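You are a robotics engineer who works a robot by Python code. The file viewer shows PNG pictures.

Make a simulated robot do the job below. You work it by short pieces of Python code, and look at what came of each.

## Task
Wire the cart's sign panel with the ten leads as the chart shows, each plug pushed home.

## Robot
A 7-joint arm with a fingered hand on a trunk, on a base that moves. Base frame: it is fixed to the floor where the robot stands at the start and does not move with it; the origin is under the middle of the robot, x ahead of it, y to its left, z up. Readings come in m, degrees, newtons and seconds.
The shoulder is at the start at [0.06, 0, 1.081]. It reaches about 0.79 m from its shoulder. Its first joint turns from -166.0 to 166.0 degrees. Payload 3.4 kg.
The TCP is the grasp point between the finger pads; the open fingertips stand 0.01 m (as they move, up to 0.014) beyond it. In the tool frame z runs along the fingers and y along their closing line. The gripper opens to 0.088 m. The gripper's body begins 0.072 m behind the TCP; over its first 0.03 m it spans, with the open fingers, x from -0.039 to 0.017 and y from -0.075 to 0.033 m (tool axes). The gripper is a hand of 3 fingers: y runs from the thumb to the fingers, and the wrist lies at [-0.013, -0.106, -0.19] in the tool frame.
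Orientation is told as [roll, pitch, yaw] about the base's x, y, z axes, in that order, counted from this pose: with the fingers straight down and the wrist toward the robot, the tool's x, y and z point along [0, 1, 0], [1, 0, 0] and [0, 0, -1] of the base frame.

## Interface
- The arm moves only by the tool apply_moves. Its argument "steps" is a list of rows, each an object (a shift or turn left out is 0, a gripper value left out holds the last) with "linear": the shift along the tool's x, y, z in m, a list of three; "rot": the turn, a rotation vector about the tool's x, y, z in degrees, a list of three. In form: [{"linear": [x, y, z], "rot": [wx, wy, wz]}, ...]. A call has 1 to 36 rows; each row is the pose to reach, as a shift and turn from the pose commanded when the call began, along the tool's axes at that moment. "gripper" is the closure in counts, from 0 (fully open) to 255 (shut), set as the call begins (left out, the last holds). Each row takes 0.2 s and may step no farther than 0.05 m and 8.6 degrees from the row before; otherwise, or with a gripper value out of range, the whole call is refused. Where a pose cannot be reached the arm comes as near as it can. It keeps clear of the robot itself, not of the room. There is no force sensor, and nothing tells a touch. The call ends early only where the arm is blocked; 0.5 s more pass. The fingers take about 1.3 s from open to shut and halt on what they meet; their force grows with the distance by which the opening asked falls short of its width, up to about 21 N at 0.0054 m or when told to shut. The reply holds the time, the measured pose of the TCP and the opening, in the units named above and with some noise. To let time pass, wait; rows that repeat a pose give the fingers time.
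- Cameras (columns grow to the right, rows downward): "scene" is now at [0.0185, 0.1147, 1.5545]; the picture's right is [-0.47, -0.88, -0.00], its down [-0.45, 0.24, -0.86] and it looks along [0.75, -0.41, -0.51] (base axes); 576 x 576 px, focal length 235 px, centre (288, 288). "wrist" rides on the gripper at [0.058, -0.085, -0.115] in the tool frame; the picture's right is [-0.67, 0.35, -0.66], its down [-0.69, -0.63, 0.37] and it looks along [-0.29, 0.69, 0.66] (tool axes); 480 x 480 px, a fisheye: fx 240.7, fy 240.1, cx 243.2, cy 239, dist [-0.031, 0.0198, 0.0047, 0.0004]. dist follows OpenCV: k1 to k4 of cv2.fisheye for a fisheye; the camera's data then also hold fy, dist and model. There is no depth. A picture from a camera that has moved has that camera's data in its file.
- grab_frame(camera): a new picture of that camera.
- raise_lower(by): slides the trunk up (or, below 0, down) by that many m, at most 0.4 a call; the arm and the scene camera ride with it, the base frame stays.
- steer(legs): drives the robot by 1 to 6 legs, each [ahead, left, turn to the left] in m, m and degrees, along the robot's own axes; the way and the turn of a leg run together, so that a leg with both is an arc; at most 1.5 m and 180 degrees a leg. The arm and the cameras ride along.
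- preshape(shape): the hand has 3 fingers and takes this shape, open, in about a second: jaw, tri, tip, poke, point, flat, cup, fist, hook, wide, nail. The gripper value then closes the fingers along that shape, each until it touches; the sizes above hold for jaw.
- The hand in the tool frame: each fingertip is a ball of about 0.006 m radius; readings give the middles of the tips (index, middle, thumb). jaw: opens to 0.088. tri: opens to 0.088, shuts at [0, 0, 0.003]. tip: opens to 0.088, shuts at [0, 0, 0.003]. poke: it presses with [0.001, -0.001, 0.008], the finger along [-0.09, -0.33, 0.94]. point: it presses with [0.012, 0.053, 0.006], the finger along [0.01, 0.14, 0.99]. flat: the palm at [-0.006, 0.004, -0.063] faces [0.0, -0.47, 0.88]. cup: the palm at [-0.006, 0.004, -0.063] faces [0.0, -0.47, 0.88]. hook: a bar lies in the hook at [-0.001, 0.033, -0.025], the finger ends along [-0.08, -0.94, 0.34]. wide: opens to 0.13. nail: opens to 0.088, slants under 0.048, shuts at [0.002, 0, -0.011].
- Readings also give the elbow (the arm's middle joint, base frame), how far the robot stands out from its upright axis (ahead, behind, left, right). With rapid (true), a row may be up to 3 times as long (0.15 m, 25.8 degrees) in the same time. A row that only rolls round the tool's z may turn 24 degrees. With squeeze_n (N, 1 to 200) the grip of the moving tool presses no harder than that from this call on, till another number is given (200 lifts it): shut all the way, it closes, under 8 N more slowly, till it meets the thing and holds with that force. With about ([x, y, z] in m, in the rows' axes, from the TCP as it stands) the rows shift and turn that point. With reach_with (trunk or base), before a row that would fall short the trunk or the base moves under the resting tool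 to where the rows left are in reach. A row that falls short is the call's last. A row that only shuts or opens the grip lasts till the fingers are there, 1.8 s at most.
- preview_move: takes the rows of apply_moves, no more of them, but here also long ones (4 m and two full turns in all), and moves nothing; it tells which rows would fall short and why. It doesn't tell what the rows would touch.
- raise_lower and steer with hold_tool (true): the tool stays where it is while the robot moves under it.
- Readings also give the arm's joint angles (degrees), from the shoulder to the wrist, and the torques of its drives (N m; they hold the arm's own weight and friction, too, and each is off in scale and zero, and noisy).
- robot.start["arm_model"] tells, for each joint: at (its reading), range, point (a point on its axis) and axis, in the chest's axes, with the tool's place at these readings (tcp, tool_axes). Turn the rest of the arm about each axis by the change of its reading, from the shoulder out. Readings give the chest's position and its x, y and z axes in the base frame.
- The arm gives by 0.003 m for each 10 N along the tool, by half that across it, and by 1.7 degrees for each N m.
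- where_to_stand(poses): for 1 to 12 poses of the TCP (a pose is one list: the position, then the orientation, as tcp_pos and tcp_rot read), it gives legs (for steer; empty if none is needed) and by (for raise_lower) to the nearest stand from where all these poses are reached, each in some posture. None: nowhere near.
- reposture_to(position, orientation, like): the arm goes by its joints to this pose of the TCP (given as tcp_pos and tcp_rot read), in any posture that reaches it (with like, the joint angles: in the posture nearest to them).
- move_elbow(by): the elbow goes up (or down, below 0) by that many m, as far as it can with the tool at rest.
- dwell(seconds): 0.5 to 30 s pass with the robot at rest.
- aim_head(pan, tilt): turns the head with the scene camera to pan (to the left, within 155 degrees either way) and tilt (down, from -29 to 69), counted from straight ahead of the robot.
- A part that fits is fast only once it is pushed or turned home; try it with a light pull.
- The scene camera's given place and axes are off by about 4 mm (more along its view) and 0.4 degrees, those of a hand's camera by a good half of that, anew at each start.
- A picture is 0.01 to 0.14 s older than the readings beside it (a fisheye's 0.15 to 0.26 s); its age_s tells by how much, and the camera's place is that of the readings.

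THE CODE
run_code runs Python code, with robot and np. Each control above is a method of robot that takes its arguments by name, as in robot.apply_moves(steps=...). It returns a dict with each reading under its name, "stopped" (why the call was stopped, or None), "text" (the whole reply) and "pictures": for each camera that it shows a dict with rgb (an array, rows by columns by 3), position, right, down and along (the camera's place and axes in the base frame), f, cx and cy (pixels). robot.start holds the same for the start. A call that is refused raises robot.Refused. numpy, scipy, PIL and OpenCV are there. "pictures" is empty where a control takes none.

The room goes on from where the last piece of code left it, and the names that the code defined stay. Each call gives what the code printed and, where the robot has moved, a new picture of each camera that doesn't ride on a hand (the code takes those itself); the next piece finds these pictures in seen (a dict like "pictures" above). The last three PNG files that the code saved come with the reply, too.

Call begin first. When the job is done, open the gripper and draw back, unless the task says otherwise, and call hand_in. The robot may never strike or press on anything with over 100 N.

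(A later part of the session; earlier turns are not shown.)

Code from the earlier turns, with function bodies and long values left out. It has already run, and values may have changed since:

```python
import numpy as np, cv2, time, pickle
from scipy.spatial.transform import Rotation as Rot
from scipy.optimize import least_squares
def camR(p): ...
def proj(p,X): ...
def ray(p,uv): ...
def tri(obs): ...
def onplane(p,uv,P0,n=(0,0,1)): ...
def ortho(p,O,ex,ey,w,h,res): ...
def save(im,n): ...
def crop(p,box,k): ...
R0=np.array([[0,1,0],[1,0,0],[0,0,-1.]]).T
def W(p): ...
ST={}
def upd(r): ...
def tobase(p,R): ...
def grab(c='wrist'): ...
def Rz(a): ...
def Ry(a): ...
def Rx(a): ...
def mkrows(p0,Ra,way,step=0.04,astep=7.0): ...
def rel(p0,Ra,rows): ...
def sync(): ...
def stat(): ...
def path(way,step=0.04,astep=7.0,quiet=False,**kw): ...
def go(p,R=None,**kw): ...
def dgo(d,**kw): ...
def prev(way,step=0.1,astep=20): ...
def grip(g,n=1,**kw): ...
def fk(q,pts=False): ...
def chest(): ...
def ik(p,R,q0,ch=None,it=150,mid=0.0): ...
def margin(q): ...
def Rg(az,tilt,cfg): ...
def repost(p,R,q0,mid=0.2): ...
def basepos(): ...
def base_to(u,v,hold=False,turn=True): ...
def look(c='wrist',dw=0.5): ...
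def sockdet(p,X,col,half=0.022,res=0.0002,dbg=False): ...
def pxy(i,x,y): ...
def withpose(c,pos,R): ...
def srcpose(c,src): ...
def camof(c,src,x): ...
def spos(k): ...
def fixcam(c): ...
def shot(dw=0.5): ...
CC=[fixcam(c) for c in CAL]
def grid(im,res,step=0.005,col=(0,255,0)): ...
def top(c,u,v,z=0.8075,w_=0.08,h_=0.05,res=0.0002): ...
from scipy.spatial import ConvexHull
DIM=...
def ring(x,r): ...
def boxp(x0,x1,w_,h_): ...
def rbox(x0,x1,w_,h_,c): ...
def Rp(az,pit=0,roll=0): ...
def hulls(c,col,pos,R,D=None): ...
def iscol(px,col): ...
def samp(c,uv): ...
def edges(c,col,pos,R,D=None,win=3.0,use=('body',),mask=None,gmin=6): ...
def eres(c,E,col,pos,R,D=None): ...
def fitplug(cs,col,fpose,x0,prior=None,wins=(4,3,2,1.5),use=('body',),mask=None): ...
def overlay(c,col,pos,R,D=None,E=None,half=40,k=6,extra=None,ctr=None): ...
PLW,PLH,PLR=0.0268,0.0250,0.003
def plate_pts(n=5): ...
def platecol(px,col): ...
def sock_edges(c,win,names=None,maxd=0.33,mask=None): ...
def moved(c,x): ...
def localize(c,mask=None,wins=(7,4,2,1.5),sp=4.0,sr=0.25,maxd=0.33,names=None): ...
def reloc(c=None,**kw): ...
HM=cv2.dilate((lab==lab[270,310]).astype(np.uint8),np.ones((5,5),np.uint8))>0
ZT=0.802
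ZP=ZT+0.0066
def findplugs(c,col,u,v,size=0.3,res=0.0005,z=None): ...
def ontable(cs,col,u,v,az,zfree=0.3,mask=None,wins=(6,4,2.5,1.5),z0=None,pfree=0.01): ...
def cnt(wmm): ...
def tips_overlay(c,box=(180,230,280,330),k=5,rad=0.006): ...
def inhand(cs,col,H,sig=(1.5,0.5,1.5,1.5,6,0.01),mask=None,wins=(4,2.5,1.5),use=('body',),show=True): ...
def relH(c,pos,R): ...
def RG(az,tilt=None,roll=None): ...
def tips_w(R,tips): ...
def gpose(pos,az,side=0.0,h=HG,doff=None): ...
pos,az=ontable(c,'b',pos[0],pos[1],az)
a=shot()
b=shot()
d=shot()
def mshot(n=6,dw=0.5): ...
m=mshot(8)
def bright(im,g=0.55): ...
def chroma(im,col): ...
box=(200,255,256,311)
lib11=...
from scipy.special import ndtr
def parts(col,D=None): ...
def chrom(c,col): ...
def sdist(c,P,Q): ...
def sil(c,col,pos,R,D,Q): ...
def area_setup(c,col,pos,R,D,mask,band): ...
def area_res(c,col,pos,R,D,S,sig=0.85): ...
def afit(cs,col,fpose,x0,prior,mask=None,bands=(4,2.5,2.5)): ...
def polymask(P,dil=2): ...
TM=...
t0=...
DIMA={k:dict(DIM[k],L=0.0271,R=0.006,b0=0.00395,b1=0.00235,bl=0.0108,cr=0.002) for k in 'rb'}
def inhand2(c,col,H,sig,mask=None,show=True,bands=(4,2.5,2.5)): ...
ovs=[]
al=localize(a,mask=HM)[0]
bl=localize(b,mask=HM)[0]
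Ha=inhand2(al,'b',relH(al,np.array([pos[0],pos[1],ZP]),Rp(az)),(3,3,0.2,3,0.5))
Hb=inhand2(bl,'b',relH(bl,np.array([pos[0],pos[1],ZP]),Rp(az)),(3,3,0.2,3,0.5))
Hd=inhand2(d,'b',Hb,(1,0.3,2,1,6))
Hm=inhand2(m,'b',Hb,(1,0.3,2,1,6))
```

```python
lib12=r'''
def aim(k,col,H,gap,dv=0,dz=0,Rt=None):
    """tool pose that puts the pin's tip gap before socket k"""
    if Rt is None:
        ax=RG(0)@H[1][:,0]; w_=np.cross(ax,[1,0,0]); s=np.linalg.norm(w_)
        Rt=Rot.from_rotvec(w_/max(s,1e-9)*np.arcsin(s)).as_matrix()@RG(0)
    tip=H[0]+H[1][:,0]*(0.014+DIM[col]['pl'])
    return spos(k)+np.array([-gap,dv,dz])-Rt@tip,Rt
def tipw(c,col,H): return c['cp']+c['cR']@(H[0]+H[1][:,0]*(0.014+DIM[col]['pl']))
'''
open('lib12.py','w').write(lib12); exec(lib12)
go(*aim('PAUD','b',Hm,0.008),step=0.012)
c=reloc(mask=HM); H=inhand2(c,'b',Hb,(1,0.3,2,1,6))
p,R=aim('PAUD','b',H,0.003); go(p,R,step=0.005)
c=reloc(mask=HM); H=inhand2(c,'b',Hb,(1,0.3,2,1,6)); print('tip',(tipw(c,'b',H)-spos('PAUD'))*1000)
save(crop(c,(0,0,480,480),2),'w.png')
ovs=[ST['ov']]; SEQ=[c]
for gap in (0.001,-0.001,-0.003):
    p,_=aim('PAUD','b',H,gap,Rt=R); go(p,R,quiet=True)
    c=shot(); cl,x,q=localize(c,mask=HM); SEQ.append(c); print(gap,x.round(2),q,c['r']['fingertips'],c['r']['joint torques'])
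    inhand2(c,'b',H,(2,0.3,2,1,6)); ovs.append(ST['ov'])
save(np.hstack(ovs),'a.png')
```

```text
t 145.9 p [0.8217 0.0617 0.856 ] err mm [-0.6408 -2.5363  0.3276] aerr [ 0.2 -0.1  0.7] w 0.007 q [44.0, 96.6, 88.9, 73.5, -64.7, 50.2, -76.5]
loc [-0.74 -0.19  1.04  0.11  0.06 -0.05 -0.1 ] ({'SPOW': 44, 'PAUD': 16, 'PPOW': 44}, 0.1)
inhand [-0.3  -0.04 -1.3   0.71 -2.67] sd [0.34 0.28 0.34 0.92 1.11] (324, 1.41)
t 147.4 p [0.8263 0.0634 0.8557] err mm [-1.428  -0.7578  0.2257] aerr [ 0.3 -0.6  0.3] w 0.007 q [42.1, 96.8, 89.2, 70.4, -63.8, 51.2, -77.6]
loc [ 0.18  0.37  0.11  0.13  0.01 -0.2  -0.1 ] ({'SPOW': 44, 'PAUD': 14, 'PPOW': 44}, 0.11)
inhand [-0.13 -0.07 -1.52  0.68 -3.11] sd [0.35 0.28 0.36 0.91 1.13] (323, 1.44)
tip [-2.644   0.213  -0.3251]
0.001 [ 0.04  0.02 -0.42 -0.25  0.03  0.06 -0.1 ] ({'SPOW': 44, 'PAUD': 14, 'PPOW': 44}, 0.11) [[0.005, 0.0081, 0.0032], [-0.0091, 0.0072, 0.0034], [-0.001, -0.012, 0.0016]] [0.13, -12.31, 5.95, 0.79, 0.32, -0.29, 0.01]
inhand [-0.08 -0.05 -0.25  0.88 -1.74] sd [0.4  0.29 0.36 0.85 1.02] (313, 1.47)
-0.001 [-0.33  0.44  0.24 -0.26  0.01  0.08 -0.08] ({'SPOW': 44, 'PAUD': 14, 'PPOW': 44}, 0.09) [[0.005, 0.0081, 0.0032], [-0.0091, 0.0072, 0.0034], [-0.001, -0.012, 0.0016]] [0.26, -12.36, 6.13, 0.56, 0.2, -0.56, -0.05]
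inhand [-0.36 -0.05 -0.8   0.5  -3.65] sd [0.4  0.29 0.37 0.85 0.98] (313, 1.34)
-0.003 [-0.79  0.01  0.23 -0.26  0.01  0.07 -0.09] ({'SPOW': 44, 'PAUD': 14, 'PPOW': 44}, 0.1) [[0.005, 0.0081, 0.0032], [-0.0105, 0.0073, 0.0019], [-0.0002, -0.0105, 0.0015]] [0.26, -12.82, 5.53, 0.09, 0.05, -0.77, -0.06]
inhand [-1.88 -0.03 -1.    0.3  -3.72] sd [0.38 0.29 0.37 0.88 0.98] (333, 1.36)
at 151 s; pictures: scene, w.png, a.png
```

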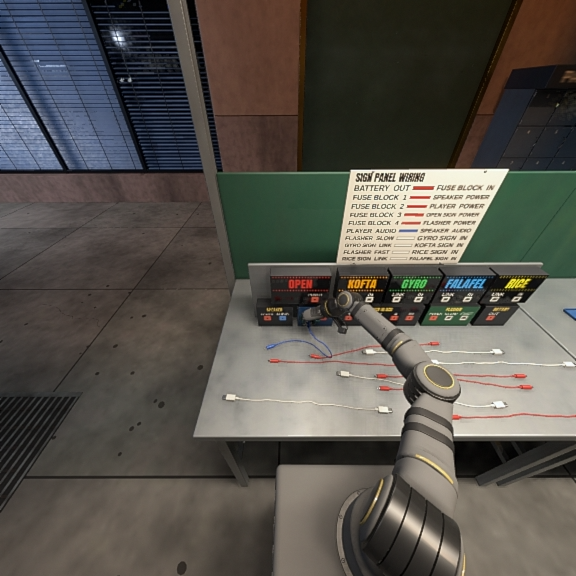

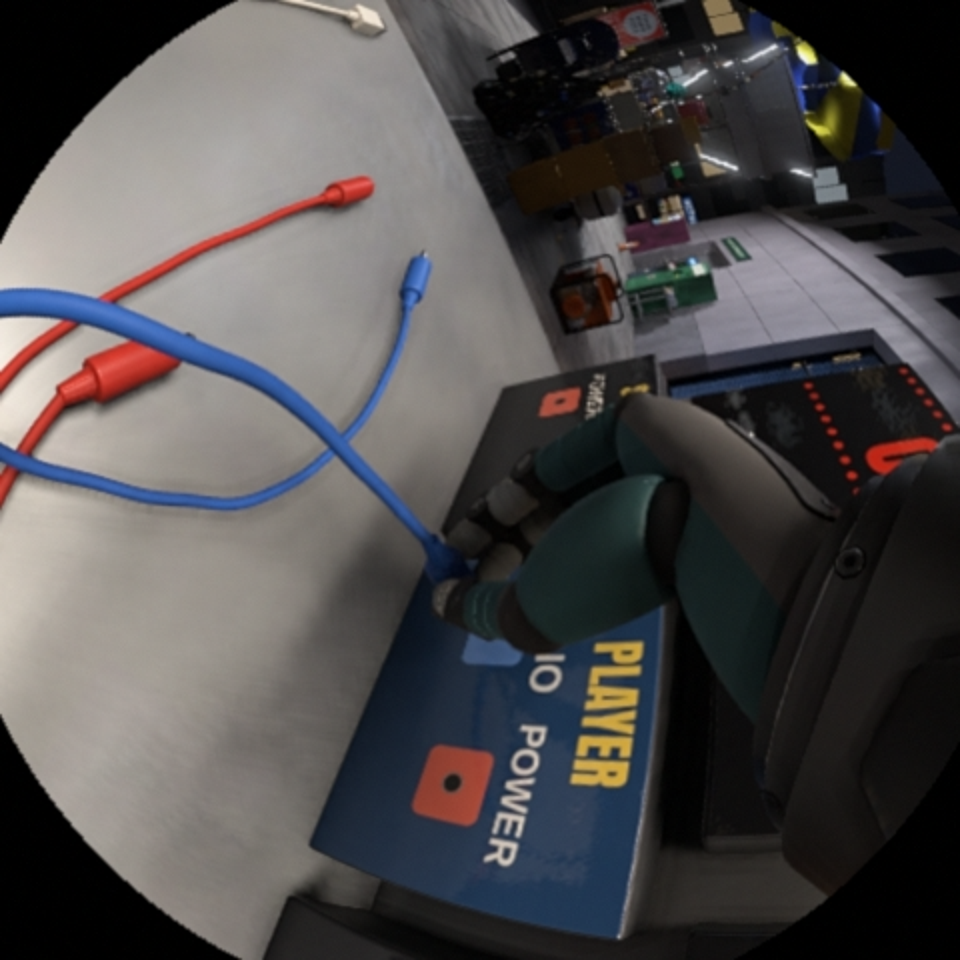

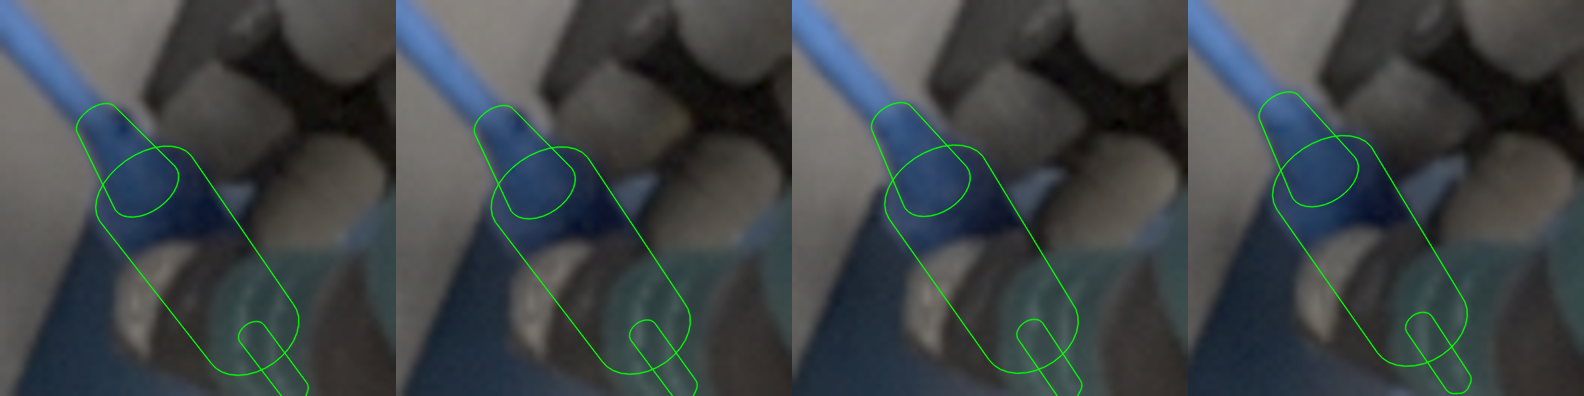

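```python
lib13=r'''
def tq(n=1):
    T=[np.array(ST['r']['joint torques'])]
    for i in range(n-1): upd(robot.dwell(seconds=0.5)); T.append(np.array(ST['r']['joint torques']))
    return np.mean(T,0)
def jac():
    c,C=chest(); pp,RR,P,A=fk(ST['r']['joint angles'],True); return (np.cross(A,pp-P))@C.T   # 7x3
TW=1/np.array([0.3,0.4,0.3,0.2,0.04,0.04,0.04])
def force(T,T0):
    """force that the hand puts on the world"""
    J=jac(); A=np.vstack([J*TW[:,None],np.eye(3)/5]); return np.linalg.lstsq(A,np.r_[(T-T0)*TW,0,0,0],rcond=None)[0]
def fu(T,T0):
    j=jac()[:,0]*TW; return float(j@((T-T0)*TW)/(j@j))
'''
open('lib13.py','w').write(lib13); exec(lib13)
print(jac())
def peck(k,col,H,R,dv,dz,back=0.003,deep=-0.002):
    go(aim(k,col,H,back,dv,dz,Rt=R)[0],R,quiet=True); T0=tq()
    go(aim(k,col,H,deep,dv,dz,Rt=R)[0],R,quiet=True,step=0.0025); T=tq(); F=force(T,T0); f=fu(T,T0)
    go(aim(k,col,H,back,dv,dz,Rt=R)[0],R,quiet=True)
    return f,F
go(aim('PAUD','b',H,0.003,Rt=R)[0],R,quiet=True)
t0=time.time()
for dv,dz in [(0,0),(0,1.2),(0,2.4),(1.2,1.2),(-1.2,1.2),(1.2,0),(-1.2,0),(0,-1.2)]:
    f,F=peck('PAUD','b',H,R,dv/1000,dz/1000); print(dv,dz,round(f,2),F.round(2))
print(time.time()-t0)
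c=shot(); inhand2(c,'b',H,(2,0.3,2,1,6)); save(ST['ov'],'a.png')
```

```text
[[ 0.0864 -0.5716  0.0001]
 [-0.1693  0.1443 -0.3783]
 [ 0.1537  0.1023  0.434 ]
 [-0.2136  0.3681  0.0455]
 [-0.0728  0.1506  0.0762]
 [-0.1949 -0.0288 -0.0886]
 [-0.0299  0.0116 -0.0027]]
0 0 -0.13 [-0.14 -0.17 -0.09]
0 1.2 0.63 [ 0.96  0.44 -0.84]
0 2.4 0.23 [ 0.1  -0.33  0.23]
1.2 1.2 -0.39 [-0.52 -0.07  0.4 ]
-1.2 1.2 -0.21 [-0.64 -0.38  1.25]
1.2 0 -0.53 [-0.99 -0.74  1.13]
-1.2 0 0.58 [ 0.77  0.35 -0.43]
0 -1.2 -0.62 [-0.93 -0.27  0.9 ]
16.164000272750854
inhand [-4.92  0.18  8.96  0.94 24.62] sd [0.33 0.28 0.35 0.93 1.32] (419, 2.38)
at 171 s; pictures: scene, a.png
```

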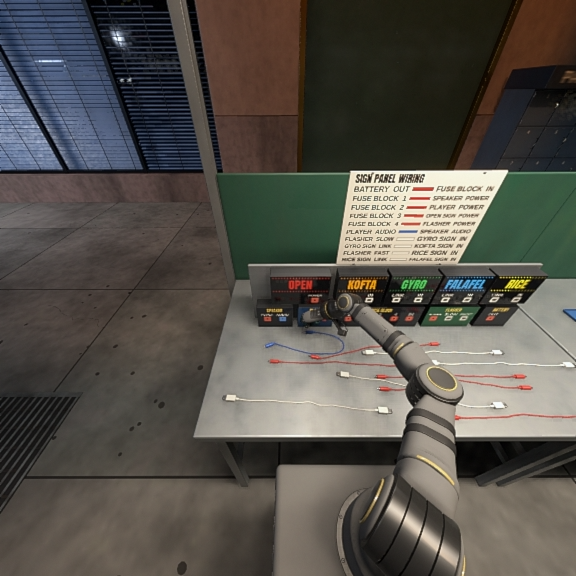

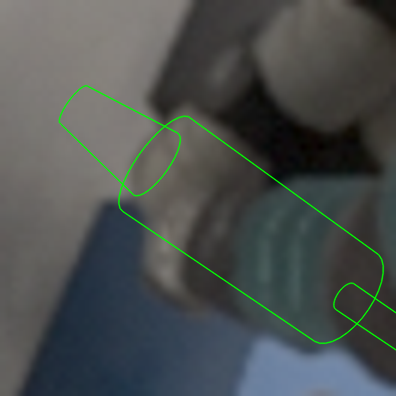

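```python
LOG=['blue plug slipped out of the fingers at PLAYER AUDIO (first try) and fell 5 cm to the bench']
dgo([-0.05,0,0.02],quiet=True); grip(cnt(21))
go((0.72,-0.03,0.90),Ry(-10)@R0)
c=reloc(mask=HM)
save(ortho(c,(0.73,0.05,ZP),(0,-1,0),(-1,0,0),0.5,0.3,0.0005),'a.png'); save(crop(c,(0,0,480,480),2),'w.png')
print(findplugs(c,'b',0.73,0.05,size=0.5),findplugs(c,'r',0.73,0.05,size=0.5))
```

```text
t 177.6 p [ 0.7205 -0.0337  0.8996] err mm [ 0.521  -3.7261 -0.4   ] aerr [ 0.  -0.5  0.8] w 0.02 q [74.4, 82.4, 84.1, 126.1, -131.0, 55.0, 67.7]
loc [ 0.97 -1.05 -0.11 -0.22  0.07  0.24 -0.08] ({'SAUD': 44, 'PAUD': 44, 'PPOW': 44, 'OPOW': 44}, 0.1)
[(np.float64(0.8329), np.float64(0.0553), np.float64(89.1), 610), (np.float64(0.7724), np.float64(0.2108), np.float64(108.7), 679)] [(np.float64(0.7192), np.float64(0.0445), np.float64(75.3), 455), (np.float64(0.642), np.float64(-0.1755), np.float64(90.7), 384)]
at 178 s; pictures: scene, a.png, w.png
```

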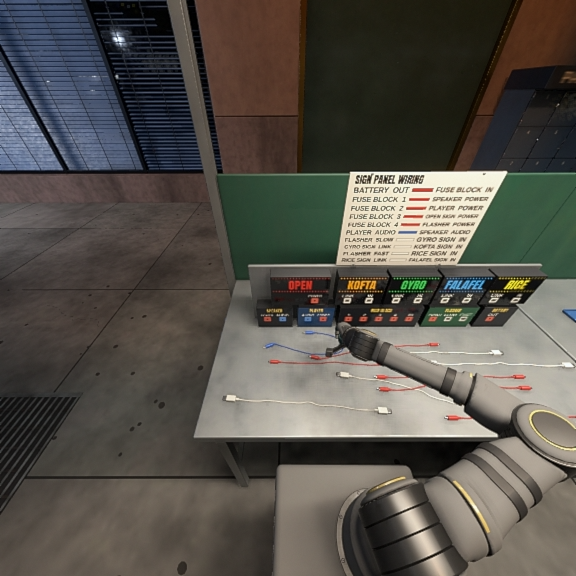

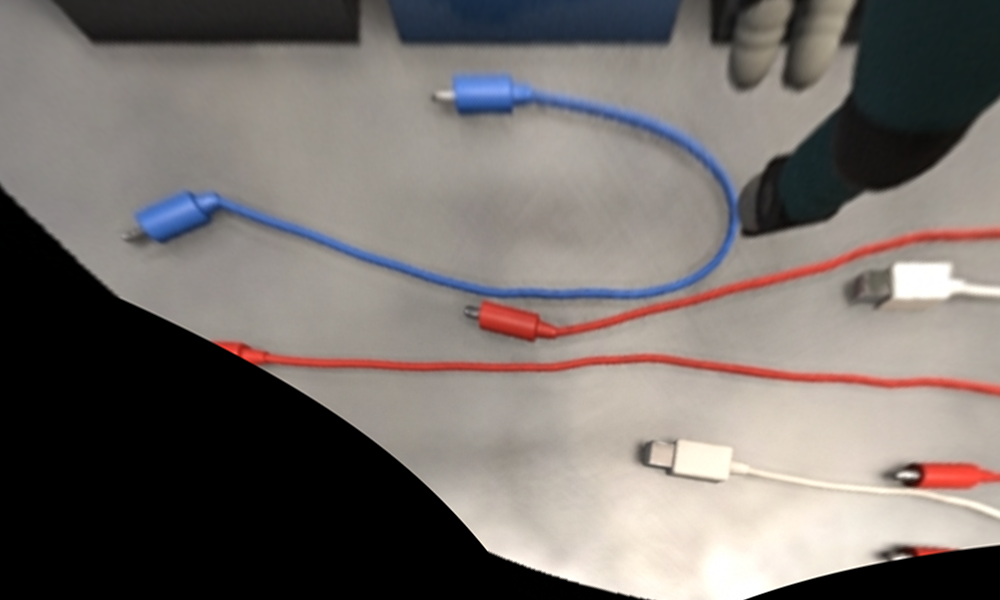

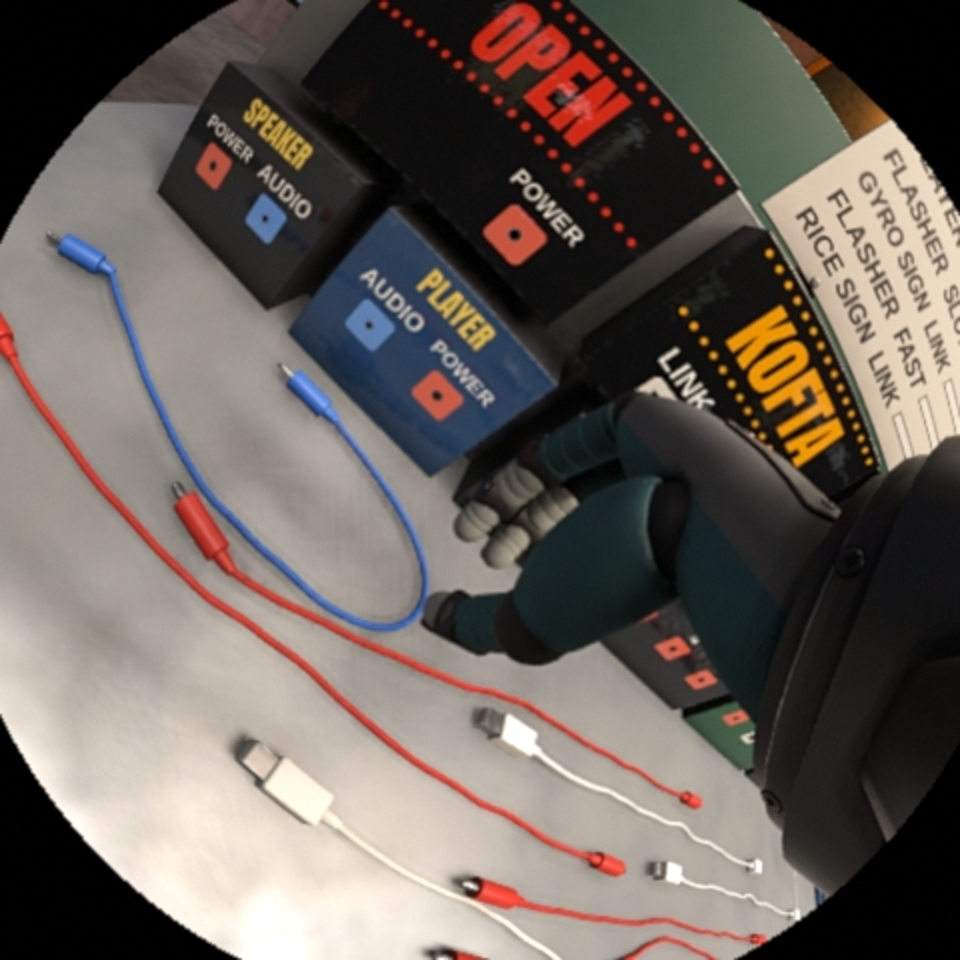

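```python
go((0.68,0.02,0.93),R0,quiet=True)
base_to(0.2,0.2)
upd(robot.preshape(shape='tip')); grip(cnt(22))
def RA(az,tilt=45,roll=0): return Rz(az)@Rx(roll)@Rg(0,tilt,'A')
way=[((0.76,0.20,0.86),RA(108)),((0.772,0.211,0.81),RA(108)),((0.77,0.2,0.86),RA(90)),((0.78,0.162,0.855),RA(0)),((0.85,0.162,0.852),RA(0))]
print(prev(way,step=0.3,astep=60))
q=np.array(ST['r']['joint angles'])
for p_,R_ in mkrows(ST['cp'],ST['cR'],way,0.2,30):
    q,e,P=ik(p_,R_,q); print(q.round(0),round(e,4),P[3].round(2),P[5].round(2))
```

```text
base [ 0.2018  0.2008 -0.2   ]
every row is in reach
fingertips at the last pose, as now bent (base frame): [[0.852, -0.151, 0.85], [0.824, -0.122, 0.875], [0.861, -0.122, 0.85]]
[ 74.  93.  89. 112. -93.  49.  37.] 0.0 [ 0.37 -0.04  1.07] [0.63 0.12 1.07]
[ 65. 111.  95.  80. -65.  57.  -3.] 0.0 [ 0.39 -0.01  0.99] [0.7  0.03 0.99]
[ 60. 116.  94.  72. -66.  55.  -9.] 0.0 [0.41 0.01 0.97] [0.72 0.04 0.94]
[ 73. 107.  87.  95. -79.  38.  24.] 0.0 [ 0.36 -0.03  1.  ] [0.66 0.06 0.99]
[  80.  108.   82.  114. -139.   40.   95.] 0.0 [ 0.34 -0.04  1.  ] [0.61 0.12 0.98]
[  70.  107.   79.  119. -164.   71.  136.] 0.0 [ 0.38 -0.02  1.  ] [0.6  0.19 0.98]
[  52.  108.   83.  108. -164.  101.  158.] 0.0 [0.44 0.03 1.  ] [0.64 0.27 0.98]
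[  40.  107.   87.   87. -162.   92.  154.] 0.0 [0.47 0.06 1.01] [0.71 0.27 0.98]
at 184 s; pictures: scene
```

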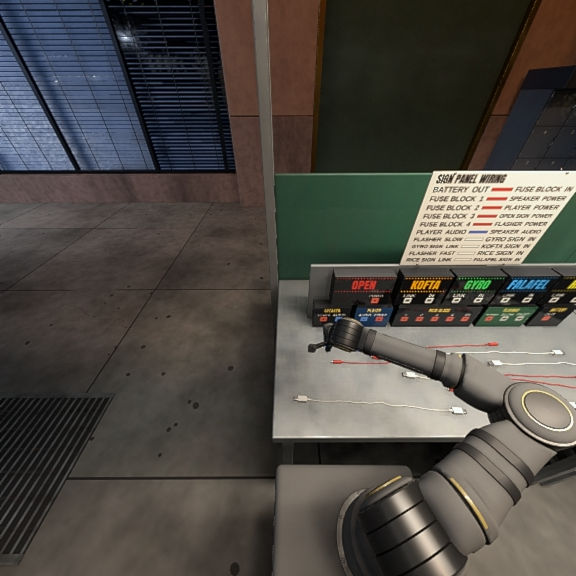

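```python
r=upd(robot.move_elbow(by=0.16)); print(r['elbow'],r['joint angles']); stat()
go((0.74,0.17,0.88),RA(108))
print(ST['r']['elbow'])
c=reloc(mask=HM,wins=(10,6,4,2,1.5))
f=findplugs(c,'b',0.772,0.211,size=0.12); print(f)
pos,az=ontable(c,'b',*f[0][:3]); save(ST['ov'],'a.png'); save(crop(c,(0,0,480,480),2),'w.png')
```

```text
[0.3672, -0.0456, 1.2969] [62.1, 32.9, 74.0, 128.3, -93.4, 29.2, 79.5]
t 185.8 p [0.6787 0.2404 0.929 ] err mm [ 0.0075 -0.3161  0.    ] aerr [ 0.1 -0.1 -0.1] w 0.0214 q [62.1, 32.9, 74.0, 128.3, -93.4, 29.2, 79.5]
t 187.8 p [0.7404 0.1681 0.88  ] err mm [ 0.4149 -1.8527 -0.    ] aerr [-0.1 -0.3 -0.2] w 0.0214 q [71.2, 97.9, 84.4, 83.4, -46.4, 52.4, -10.5]
[0.3433, -0.1608, 1.0425]
loc [ 2.25  0.19 -0.53 -0.25  0.06  0.03 -0.08] ({'SPOW': 37, 'OPOW': 25}, 0.09)
[(np.float64(0.7719), np.float64(0.2095), np.float64(112.1), 506)]
plug [0.7706 0.2114 0.8086] az 114.0 pit -0.0 (48, 0.15)
at 188 s; pictures: scene, a.png, w.png
```

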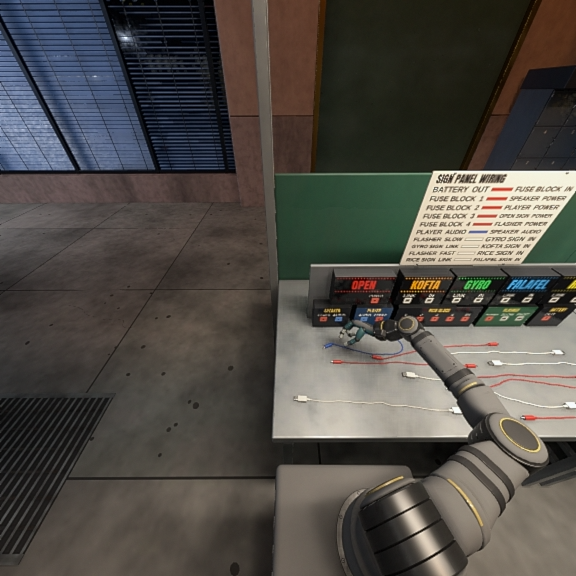

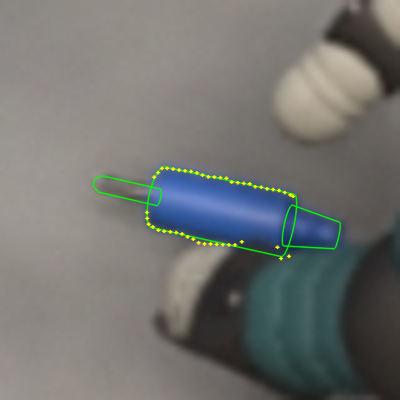

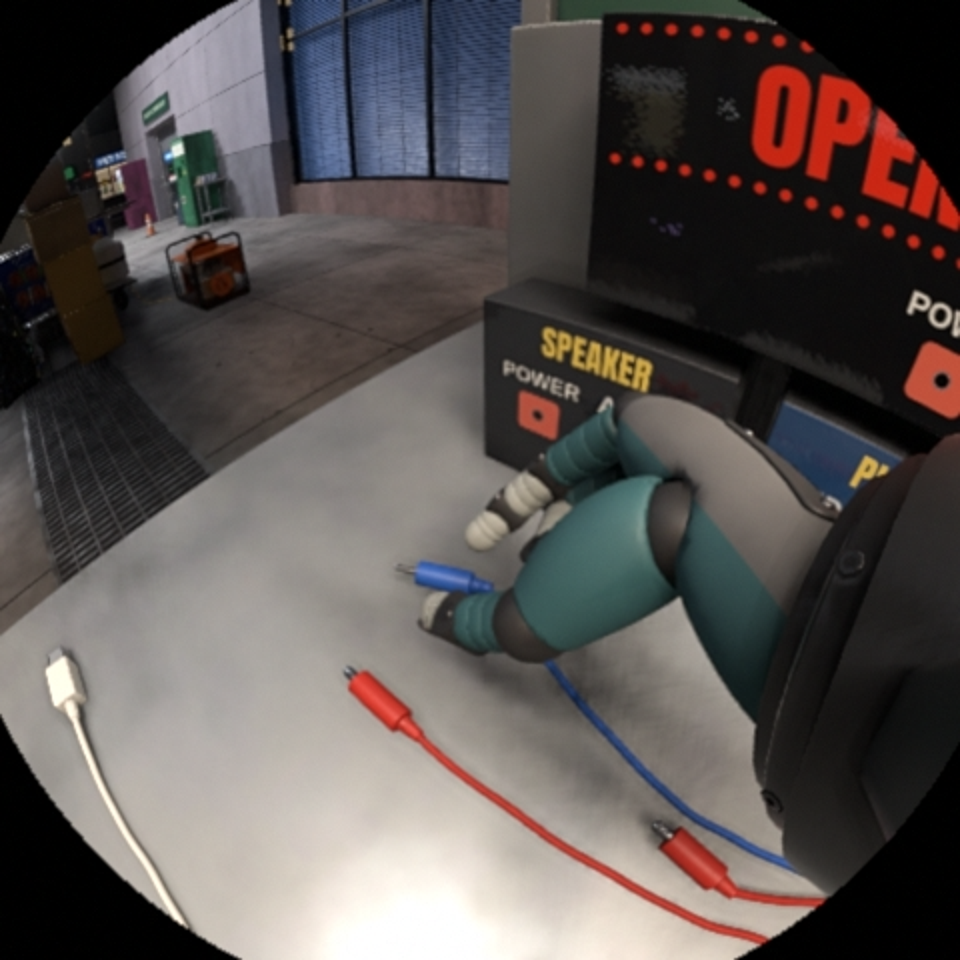

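```python
lib14=r'''
def fz(T,T0):
    j=-jac()[:,2]*TW; return float(j@((T-T0)*TW)/(j@j))
def touchdown(p,R,h0=0.0105,hmin=0.004,thr=1.5,st=0.001):
    go([p[0],p[1],ZT+h0+0.001],R,step=0.008,quiet=True); go([p[0],p[1],ZT+h0],R,quiet=True); T0=tq(); h=h0; L=[]
    while h>hmin+1e-6:
        h-=st; go([p[0],p[1],ZT+h],R,quiet=True); f=fz(tq(),T0); L.append(round(f,1))
        if f>thr: break
    print('touch at',round(h*1000,1),L); return h
'''
open('lib14.py','w').write(lib14); exec(lib14)
DA=0.0023
def gposeA(pos,az,back=0.0,side=0.0,h=0.02,tilt=45,roll=-1.5):
    R=Rp(az); p=pos-(DA+back)*R[:,0]+(side-0.0005)*R[:,1]; p[2]=ZT+h; return p,RA(az,tilt,roll)
print(tips_w(RA(0,45,-1.5),[[.0006,.0115,.003],[.0008,-.0125,.0022]]))
p,R=gposeA(pos,az,back=0.002,h=0.022); go(p,R,step=0.02)
c=shot(); pos,az=ontable(c,'b',pos[0],pos[1],az)
p,R=gposeA(pos,az,back=0.002); h=touchdown(p,R)
a=shot(); print(a['r']['fingertips'])
dgo([0,0,0.0005],quiet=True)
r=grip(255,squeeze_n=7); b=shot(); print(b['r']['gripper_width'],b['r']['fingertips'])
H0=relH(b,np.array([pos[0],pos[1],ZP]),Rp(az))
dgo([0,0,0.016],step=0.008); d=shot(); print(d['r']['fingertips'])
ovs=[]
for c in (a,b,d):
    inhand(c,'b',H0,mask=TM); ovs.append(ST['ov'])
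save(np.vstack([np.hstack([crop(c,(192,244,272,324),5) for c in (a,b,d)]),np.hstack(ovs)]),'a.png')
```

```text
[[  2.5456 -11.5405  -1.3954]
 [  2.1213  12.4698  -1.3168]]
t 189.7 p [0.7711 0.2062 0.8241] err mm [-1.6942 -1.4591  0.1   ] aerr [ 0.1  0.1 -0.1] w 0.0214 q [57.2, 104.9, 84.3, 66.8, -44.7, 55.1, -21.8]
plug [0.772  0.2101 0.8084] az 113.3 pit -0.0 (46, 0.11)
touch at 6.5 [-0.2, 0.1, 1.4, 3.3]
[[-0.0003, 0.0166, 0.0029], [-0.0066, -0.0027, -0.0401], [0.0014, -0.0173, 0.0021]]
0.01 [[0.0011, 0.0117, 0.0037], [-0.0063, -0.0031, -0.0444], [0.0013, -0.0109, 0.002]]
t 198.4 p [0.7724 0.206  0.8247] err mm [-1.793  -0.3316 -0.3   ] aerr [ 0.5  0.  -0.1] w 0.0068 q [57.1, 103.2, 82.0, 66.6, -40.9, 53.8, -23.2]
[[0.0, 0.0104, 0.0036], [-0.0063, -0.0031, -0.0444], [0.0016, -0.0119, 0.0023]]
inhand [ 0.61  0.14 -1.38 -0.17 -0.5  -0.  ] (56, 0.12)
inhand [ 0.67  0.19 -1.02  0.   -1.52  0.  ] (56, 0.1)
inhand [ 1.39  0.1  -2.62 -0.02 -3.64 -0.  ] (55, 0.08)
at 199 s; pictures: scene, a.png
```

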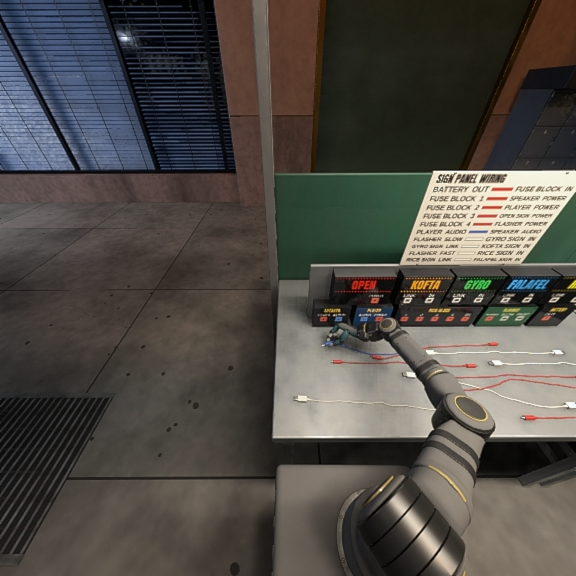

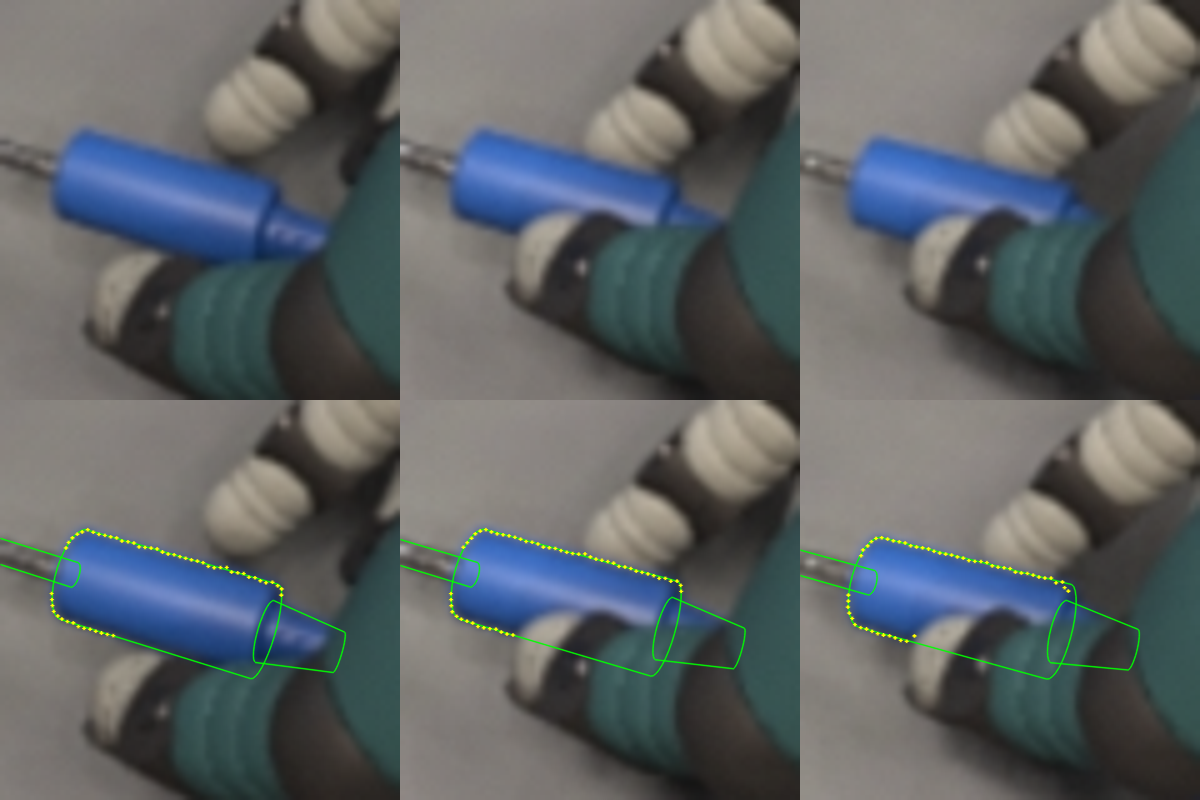

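```python
def inhand(cs,col,H,sig=(1.5,0.5,1.5,1.5,6,0.01),mask=None,wins=(4,2.5,1.5),use=('body',),show=True):
    if isinstance(cs,dict): cs=[cs]
    def hp(x): return H[0]+H[1]@(x[:3]/1000),H[1]@Rp(x[3],x[4],x[5])
    def fp(x,i):
        p,R=hp(x); c=cs[i]; return c['cp']+c['cR']@p,c['cR']@R,None
    x,Es,q=fitplug(cs,col,fp,np.zeros(6),prior=lambda y:0.5*y/np.array(sig),wins=wins,mask=TM if mask is None else mask,use=use)
    ST['ov']=np.hstack([overlay(dict(c,rgb=bright(c['rgb'],0.75)),col,*fp(x,i),E=Es[i],k=4,ctr=np.array([214,280])) for i,c in enumerate(cs)]); ST['x']=x; ST['q']=q
    if show: print('inhand',x.round(2),q)
    return hp(x)
SG=(3,0.05,3,0.1,10,0.01)
ovs=[]
for f_,dw in [(7,3),(7,3),(10,1),(10,3),(14,1),(14,3),(18,1),(18,3)]:
    if dw==1: grip(255,squeeze_n=f_)
    c=shot(dw); print(f_,c['r']['gripper_width'],c['r']['fingertips'][::2],end=' '); inhand(c,'b',H0,sig=SG); ovs.append(ST['ov'])
    if c['r']['gripper_width']<0.003: break
while len(ovs)%4: ovs.append(ovs[0]*0)
save(np.vstack([np.hstack(ovs[i:i+4]) for i in range(0,len(ovs),4)]),'a.png')
```

```text
7 0.0065 [[0.0, 0.0104, 0.0036], [0.0016, -0.0119, 0.0023]] inhand [ 1.47  0.   -2.71  0.   -3.52 -0.  ] (56, 0.14)
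7 0.0065 [[0.0, 0.0104, 0.0036], [0.0016, -0.0119, 0.0023]] inhand [ 1.51  0.   -2.73 -0.   -3.32 -0.  ] (56, 0.11)
10 0.0068 [[0.0, 0.0104, 0.0036], [0.0015, -0.0109, 0.0032]] inhand [ 1.66  0.   -2.23 -0.   -0.14 -0.  ] (55, 0.12)
10 0.0068 [[0.0, 0.0104, 0.0036], [0.0015, -0.0109, 0.0032]] inhand [ 1.68  0.   -2.23 -0.   -0.17 -0.  ] (55, 0.11)
14 0.0066 [[0.0011, 0.0099, 0.0042], [0.0006, -0.0117, 0.0017]] inhand [ 1.93  0.   -2.89  0.   -6.9   0.  ] (52, 0.17)
14 0.0051 [[0.0012, 0.0093, 0.0044], [0.002, -0.0112, 0.0028]] inhand [ 2.27  0.   -2.77  0.   -2.89 -0.  ] (55, 0.13)
18 0.0051 [[0.0005, 0.0091, 0.0038], [0.0031, -0.0101, 0.0027]] inhand [ 1.87 -0.   -2.02 -0.    3.4   0.  ] (55, 0.12)
18 0.0055 [[0.0005, 0.0091, 0.0038], [0.0013, -0.0104, 0.003]] inhand [ 1.71  0.   -2.94 -0.   -2.04 -0.  ] (57, 0.14)
at 218 s; pictures: scene, a.png
```

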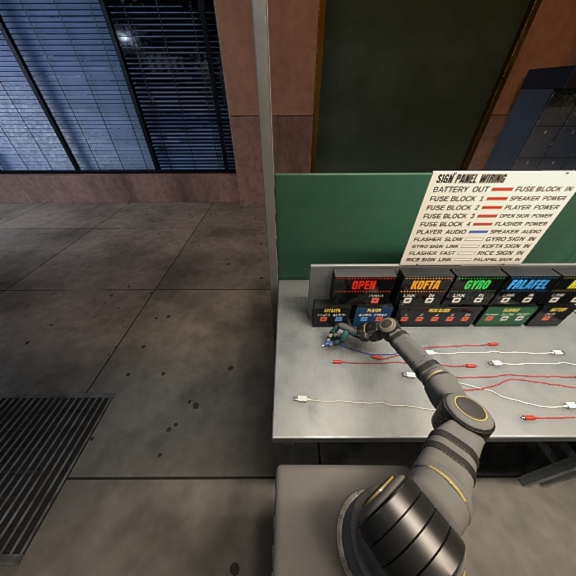

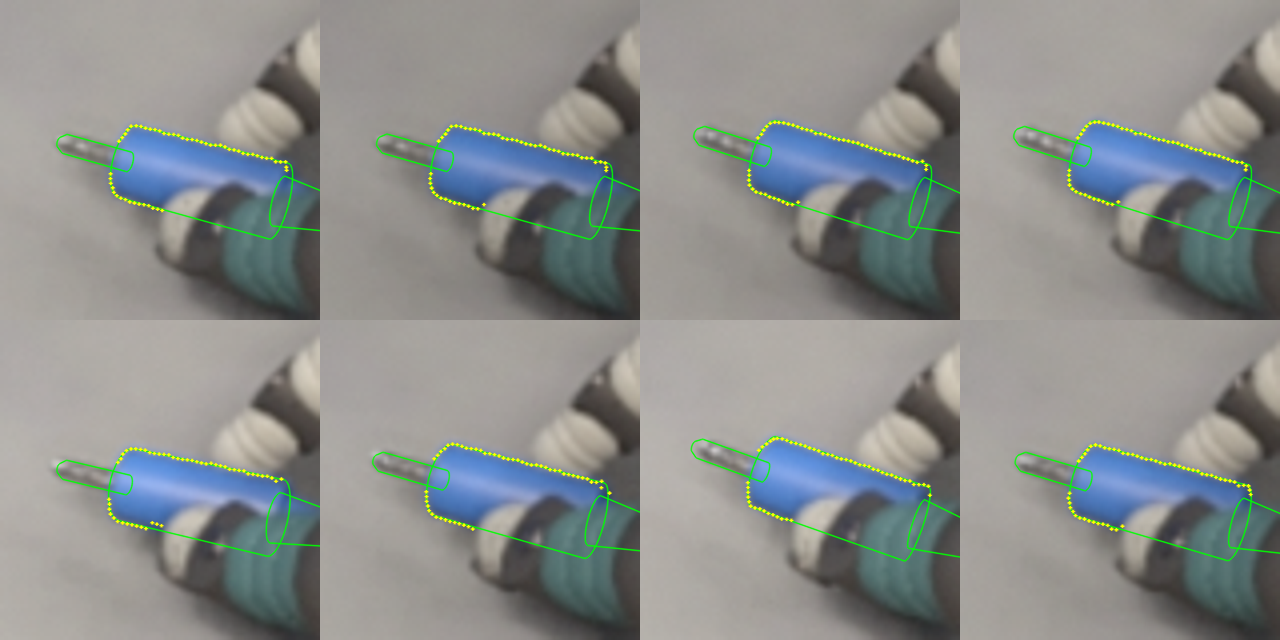

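```python
grip(255,squeeze_n=10); c=shot(1); H1=inhand(c,'b',H0,sig=SG)
way=[((0.765,0.19,0.855),RA(95,45,-1.5)),((0.77,0.165,0.86),RA(30,45,-1.5)),((0.795,0.162,0.855),RA(0,45,-1.5))]
print(prev(way,step=0.3,astep=60))
path(way,step=0.025,astep=5)
c=reloc(mask=HM); print(c['r']['fingertips'],c['r']['elbow'])
H=inhand(c,'b',H1,sig=(2,0.5,2,4,4,0.01))
save(crop(c,(0,0,480,480),2),'w.png'); save(ST['ov'],'a.png')
```

```text
inhand [ 1.53  0.   -2.92  0.   -1.46 -0.  ] (56, 0.12)
every row is in reach
fingertips at the last pose, as now bent (base frame): [[0.8, -0.128, 0.853], [0.765, -0.101, 0.884], [0.807, -0.108, 0.854]]
t 226.3 p [0.7945 0.1601 0.8541] err mm [-0.4614 -1.8943 -0.9   ] aerr [ 0.4 -0.3 -0.1] w 0.006 q [19.4, 55.2, 34.8, 103.6, 63.7, -65.5, 15.9]
loc [ 0.78 -1.62  0.82  0.63  0.08 -0.34 -0.09] ({'SPOW': 44, 'SAUD': 44, 'PAUD': 44, 'PPOW': 42, 'OPOW': 44}, 0.13)
[[0.0003, 0.0088, 0.0037], [-0.0063, -0.0023, -0.047], [0.0022, -0.0099, 0.0019]] [0.5041, -0.0312, 1.2116]
inhand [ 0.58 -0.01 -1.49 -2.29 -4.64  0.  ] (54, 0.13)
at 227 s; pictures: scene, w.png, a.png
```

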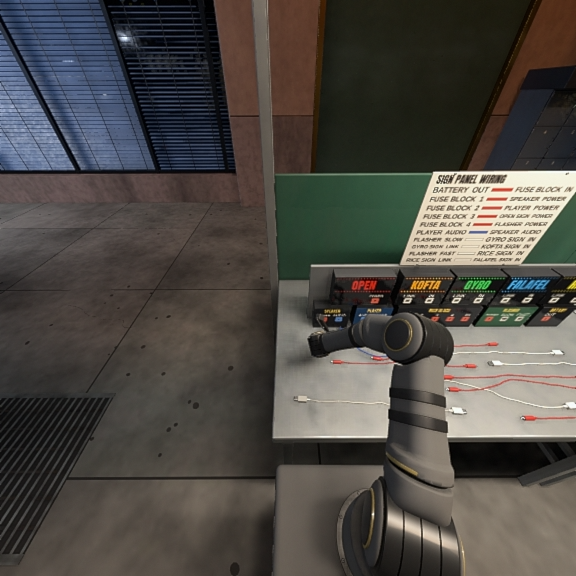

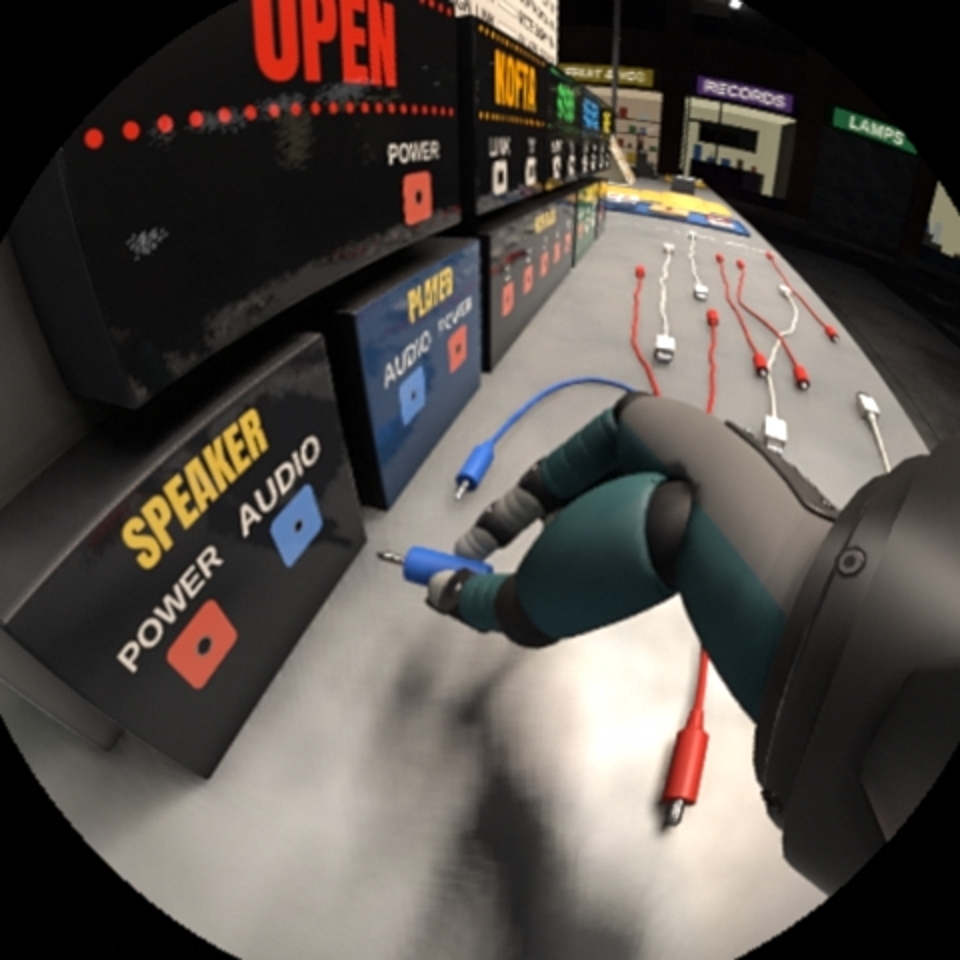

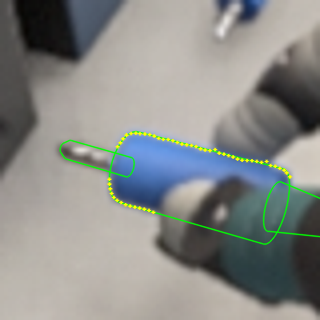

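```python
RN=RA(0,45,-1.5)
def aim(k,col,H,gap,dv=0,dz=0,Rt=None):
    if Rt is None:
        ax=RN@H[1][:,0]; w_=np.cross(ax,[1,0,0]); s=np.linalg.norm(w_)
        Rt=Rot.from_rotvec(w_/max(s,1e-9)*np.arcsin(s)).as_matrix()@RN
    tip=H[0]+H[1][:,0]*(0.014+DIM[col]['pl'])
    return spos(k)+np.array([-gap,dv,dz])-Rt@tip,Rt
def axis_overlay(c,k,col,H,half=36,kk=7):
    S=spos(k); ex=[np.array([S,S-[0.05,0,0]]),S+np.array([[0,-PLW/2,-PLH/2],[0,PLW/2,-PLH/2],[0,PLW/2,PLH/2],[0,-PLW/2,PLH/2]])]
    return overlay(dict(c,rgb=bright(c['rgb'],0.75)),col,c['cp']+c['cR']@H[0],c['cR']@H[1],extra=ex,half=half,k=kk,ctr=np.array([204,277]))
def raw(c,half=36,kk=7): return bright(crop(c,(204-half,277-half,204+half,277+half),kk),0.75)
print(RN@H[0]*1000,RN@H[1][:,0])
go(*aim('SAUD','b',H,0.012),step=0.012)
c=reloc(mask=HM); H=inhand(c,'b',H,sig=(2,0.3,2,2,4,0.01))
p,R=aim('SAUD','b',H,0.004); go(p,R,step=0.005)
c=reloc(mask=HM); H=inhand(c,'b',H,sig=(2,0.3,2,2,4,0.01)); print('tip',(tipw(c,'b',H)-spos('SAUD'))*1000,c['r']['fingertips'])
save(np.hstack([raw(c),axis_overlay(c,'SAUD','b',H)]),'a.png')
```

```text
[ 6.3665  0.4873 -4.8187] [ 0.9935 -0.0398 -0.1063]
t 227.9 p [0.8168 0.1609 0.8553] err mm [-1.3933 -0.3606 -0.316 ] aerr [-0.3 -0.   0.3] w 0.006 q [17.9, 57.9, 32.4, 100.9, 55.7, -65.1, 21.7]
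loc [ 0.26  0.11  0.62  0.06  0.24  0.03 -0.09] ({'SPOW': 44, 'SAUD': 44, 'PAUD': 44, 'PPOW': 42, 'OPOW': 44}, 0.13)
inhand [ 0.02  0.04  0.05  0.44  0.33 -0.  ] (51, 0.14)
t 229.3 p [0.8238 0.1623 0.8546] err mm [-2.3347  0.9984 -1.0048] aerr [-0.3 -0.4  0.2] w 0.0083 q [17.2, 59.1, 32.2, 98.3, 56.5, -64.9, 20.5]
loc [ 0.13  0.21 -0.51  0.08 -0.05  0.01 -0.08] ({'SPOW': 44, 'SAUD': 42, 'PAUD': 44, 'PPOW': 41, 'OPOW': 44}, 0.15)
inhand [-0.63  0.07 -1.1   3.91  3.17 -0.  ] (46, 0.21)
tip [-4.6062  2.1927 -0.0206] [[0.0007, 0.0092, 0.0034], [-0.0063, -0.0023, -0.047], [0.0001, -0.0116, 0.0014]]
at 230 s; pictures: scene, a.png
```

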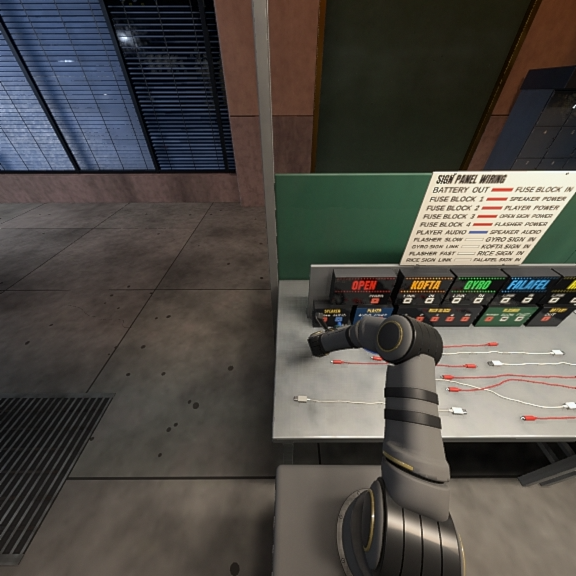

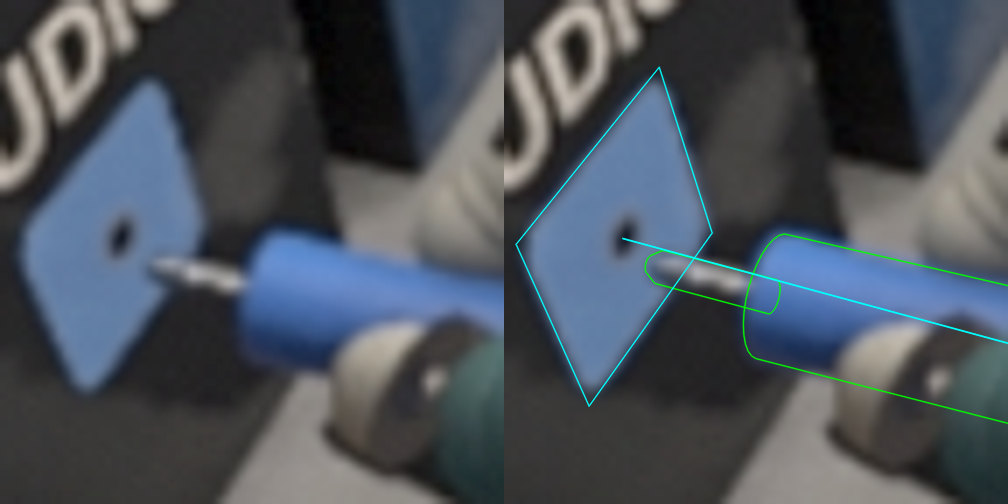

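```python
Hk=H
for i in range(3):
    c=shot(1.0); H=inhand(c,'b',Hk,sig=(2,0.3,2,1,3,0.01)); print(c['r']['gripper_width'],c['r']['fingertips'][::2])
print(RN@H[0]*1000,RN@H[1][:,0])
p,R=aim('SAUD','b',H,0.003); go(p,R,step=0.005)
c=reloc(mask=HM); H=inhand(c,'b',H,sig=(2,0.3,2,1,3,0.01)); print('tip',(tipw(c,'b',H)-spos('SAUD'))*1000,c['r']['fingertips'])
ims=[np.vstack([raw(c,kk=5),axis_overlay(c,'SAUD','b',H,kk=5)])]
T0=None
for gap in (0.0015,0.0,-0.0015):
    p,_=aim('SAUD','b',H,gap,Rt=R); go(p,R,quiet=True); T=tq(); T0=T if T0 is None else T0
    c=shot(); cl,x,q=localize(c,mask=HM); print(gap,x.round(2),c['r']['fingertips'][::2],round(fu(T,T0),2),force(T,T0).round(1))
    H2=inhand(cl,'b',H,sig=(2,0.3,2,1,3,0.01)); print('  tip',(tipw(cl,'b',H2)-spos('SAUD'))*1000); ims.append(np.vstack([raw(cl,kk=5),axis_overlay(cl,'SAUD','b',H2,kk=5)]))
save(np.hstack(ims),'a.png')
```

```text
inhand [-0.25  1.13  1.71 -0.07  3.62 -0.  ] (51, 0.16)
0.0083 [[0.0009, 0.0081, 0.003], [0.0007, -0.01, 0.002]]
inhand [ 0.46  0.04  0.46  0.02  0.62 -0.  ] (48, 0.17)
0.0072 [[0.0004, 0.009, 0.0038], [0.0016, -0.0104, 0.0019]]
inhand [ 0.46  0.06  0.48  0.05  0.4  -0.  ] (47, 0.17)
0.0072 [[0.0004, 0.009, 0.0038], [0.0016, -0.0104, 0.0019]]
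[ 6.1412  0.6867 -5.3431] [ 0.9986  0.0367 -0.038 ]
t 233.6 p [0.8253 0.1628 0.8551] err mm [-2.292   1.2584 -1.5053] aerr [-0.6 -0.4  0.3] w 0.0072 q [16.1, 59.7, 33.6, 94.1, 64.5, -66.4, 13.7]
loc [ 0.06  0.19  0.63 -0.08  0.02  0.14 -0.07] ({'SPOW': 44, 'SAUD': 42, 'PAUD': 44, 'OPOW': 44}, 0.13)
inhand [-0.   -0.04 -0.04 -0.15  0.26  0.  ] (51, 0.14)
tip [-2.9459  0.1492  0.7034] [[0.0004, 0.009, 0.0038], [-0.0063, -0.0023, -0.047], [0.0016, -0.0104, 0.0019]]
Traceback (most recent call last):
  File "code39", line 12, in <module>
    c=shot(); cl,x,q=localize(c,mask=HM); print(gap,x.round(2),c['r']['fingertips'][::2],round(fu(T,T0),2),force(T,T0).round(1))
                                                                                               ~~^^^^^^
ValueError: matmul: Input operand 1 has a mismatch in its core dimension 0, with gufunc signature (n?,k),(k,m?)->(n?,m?) (size 7 is different from 3)
at 235 s; pictures: scene
```

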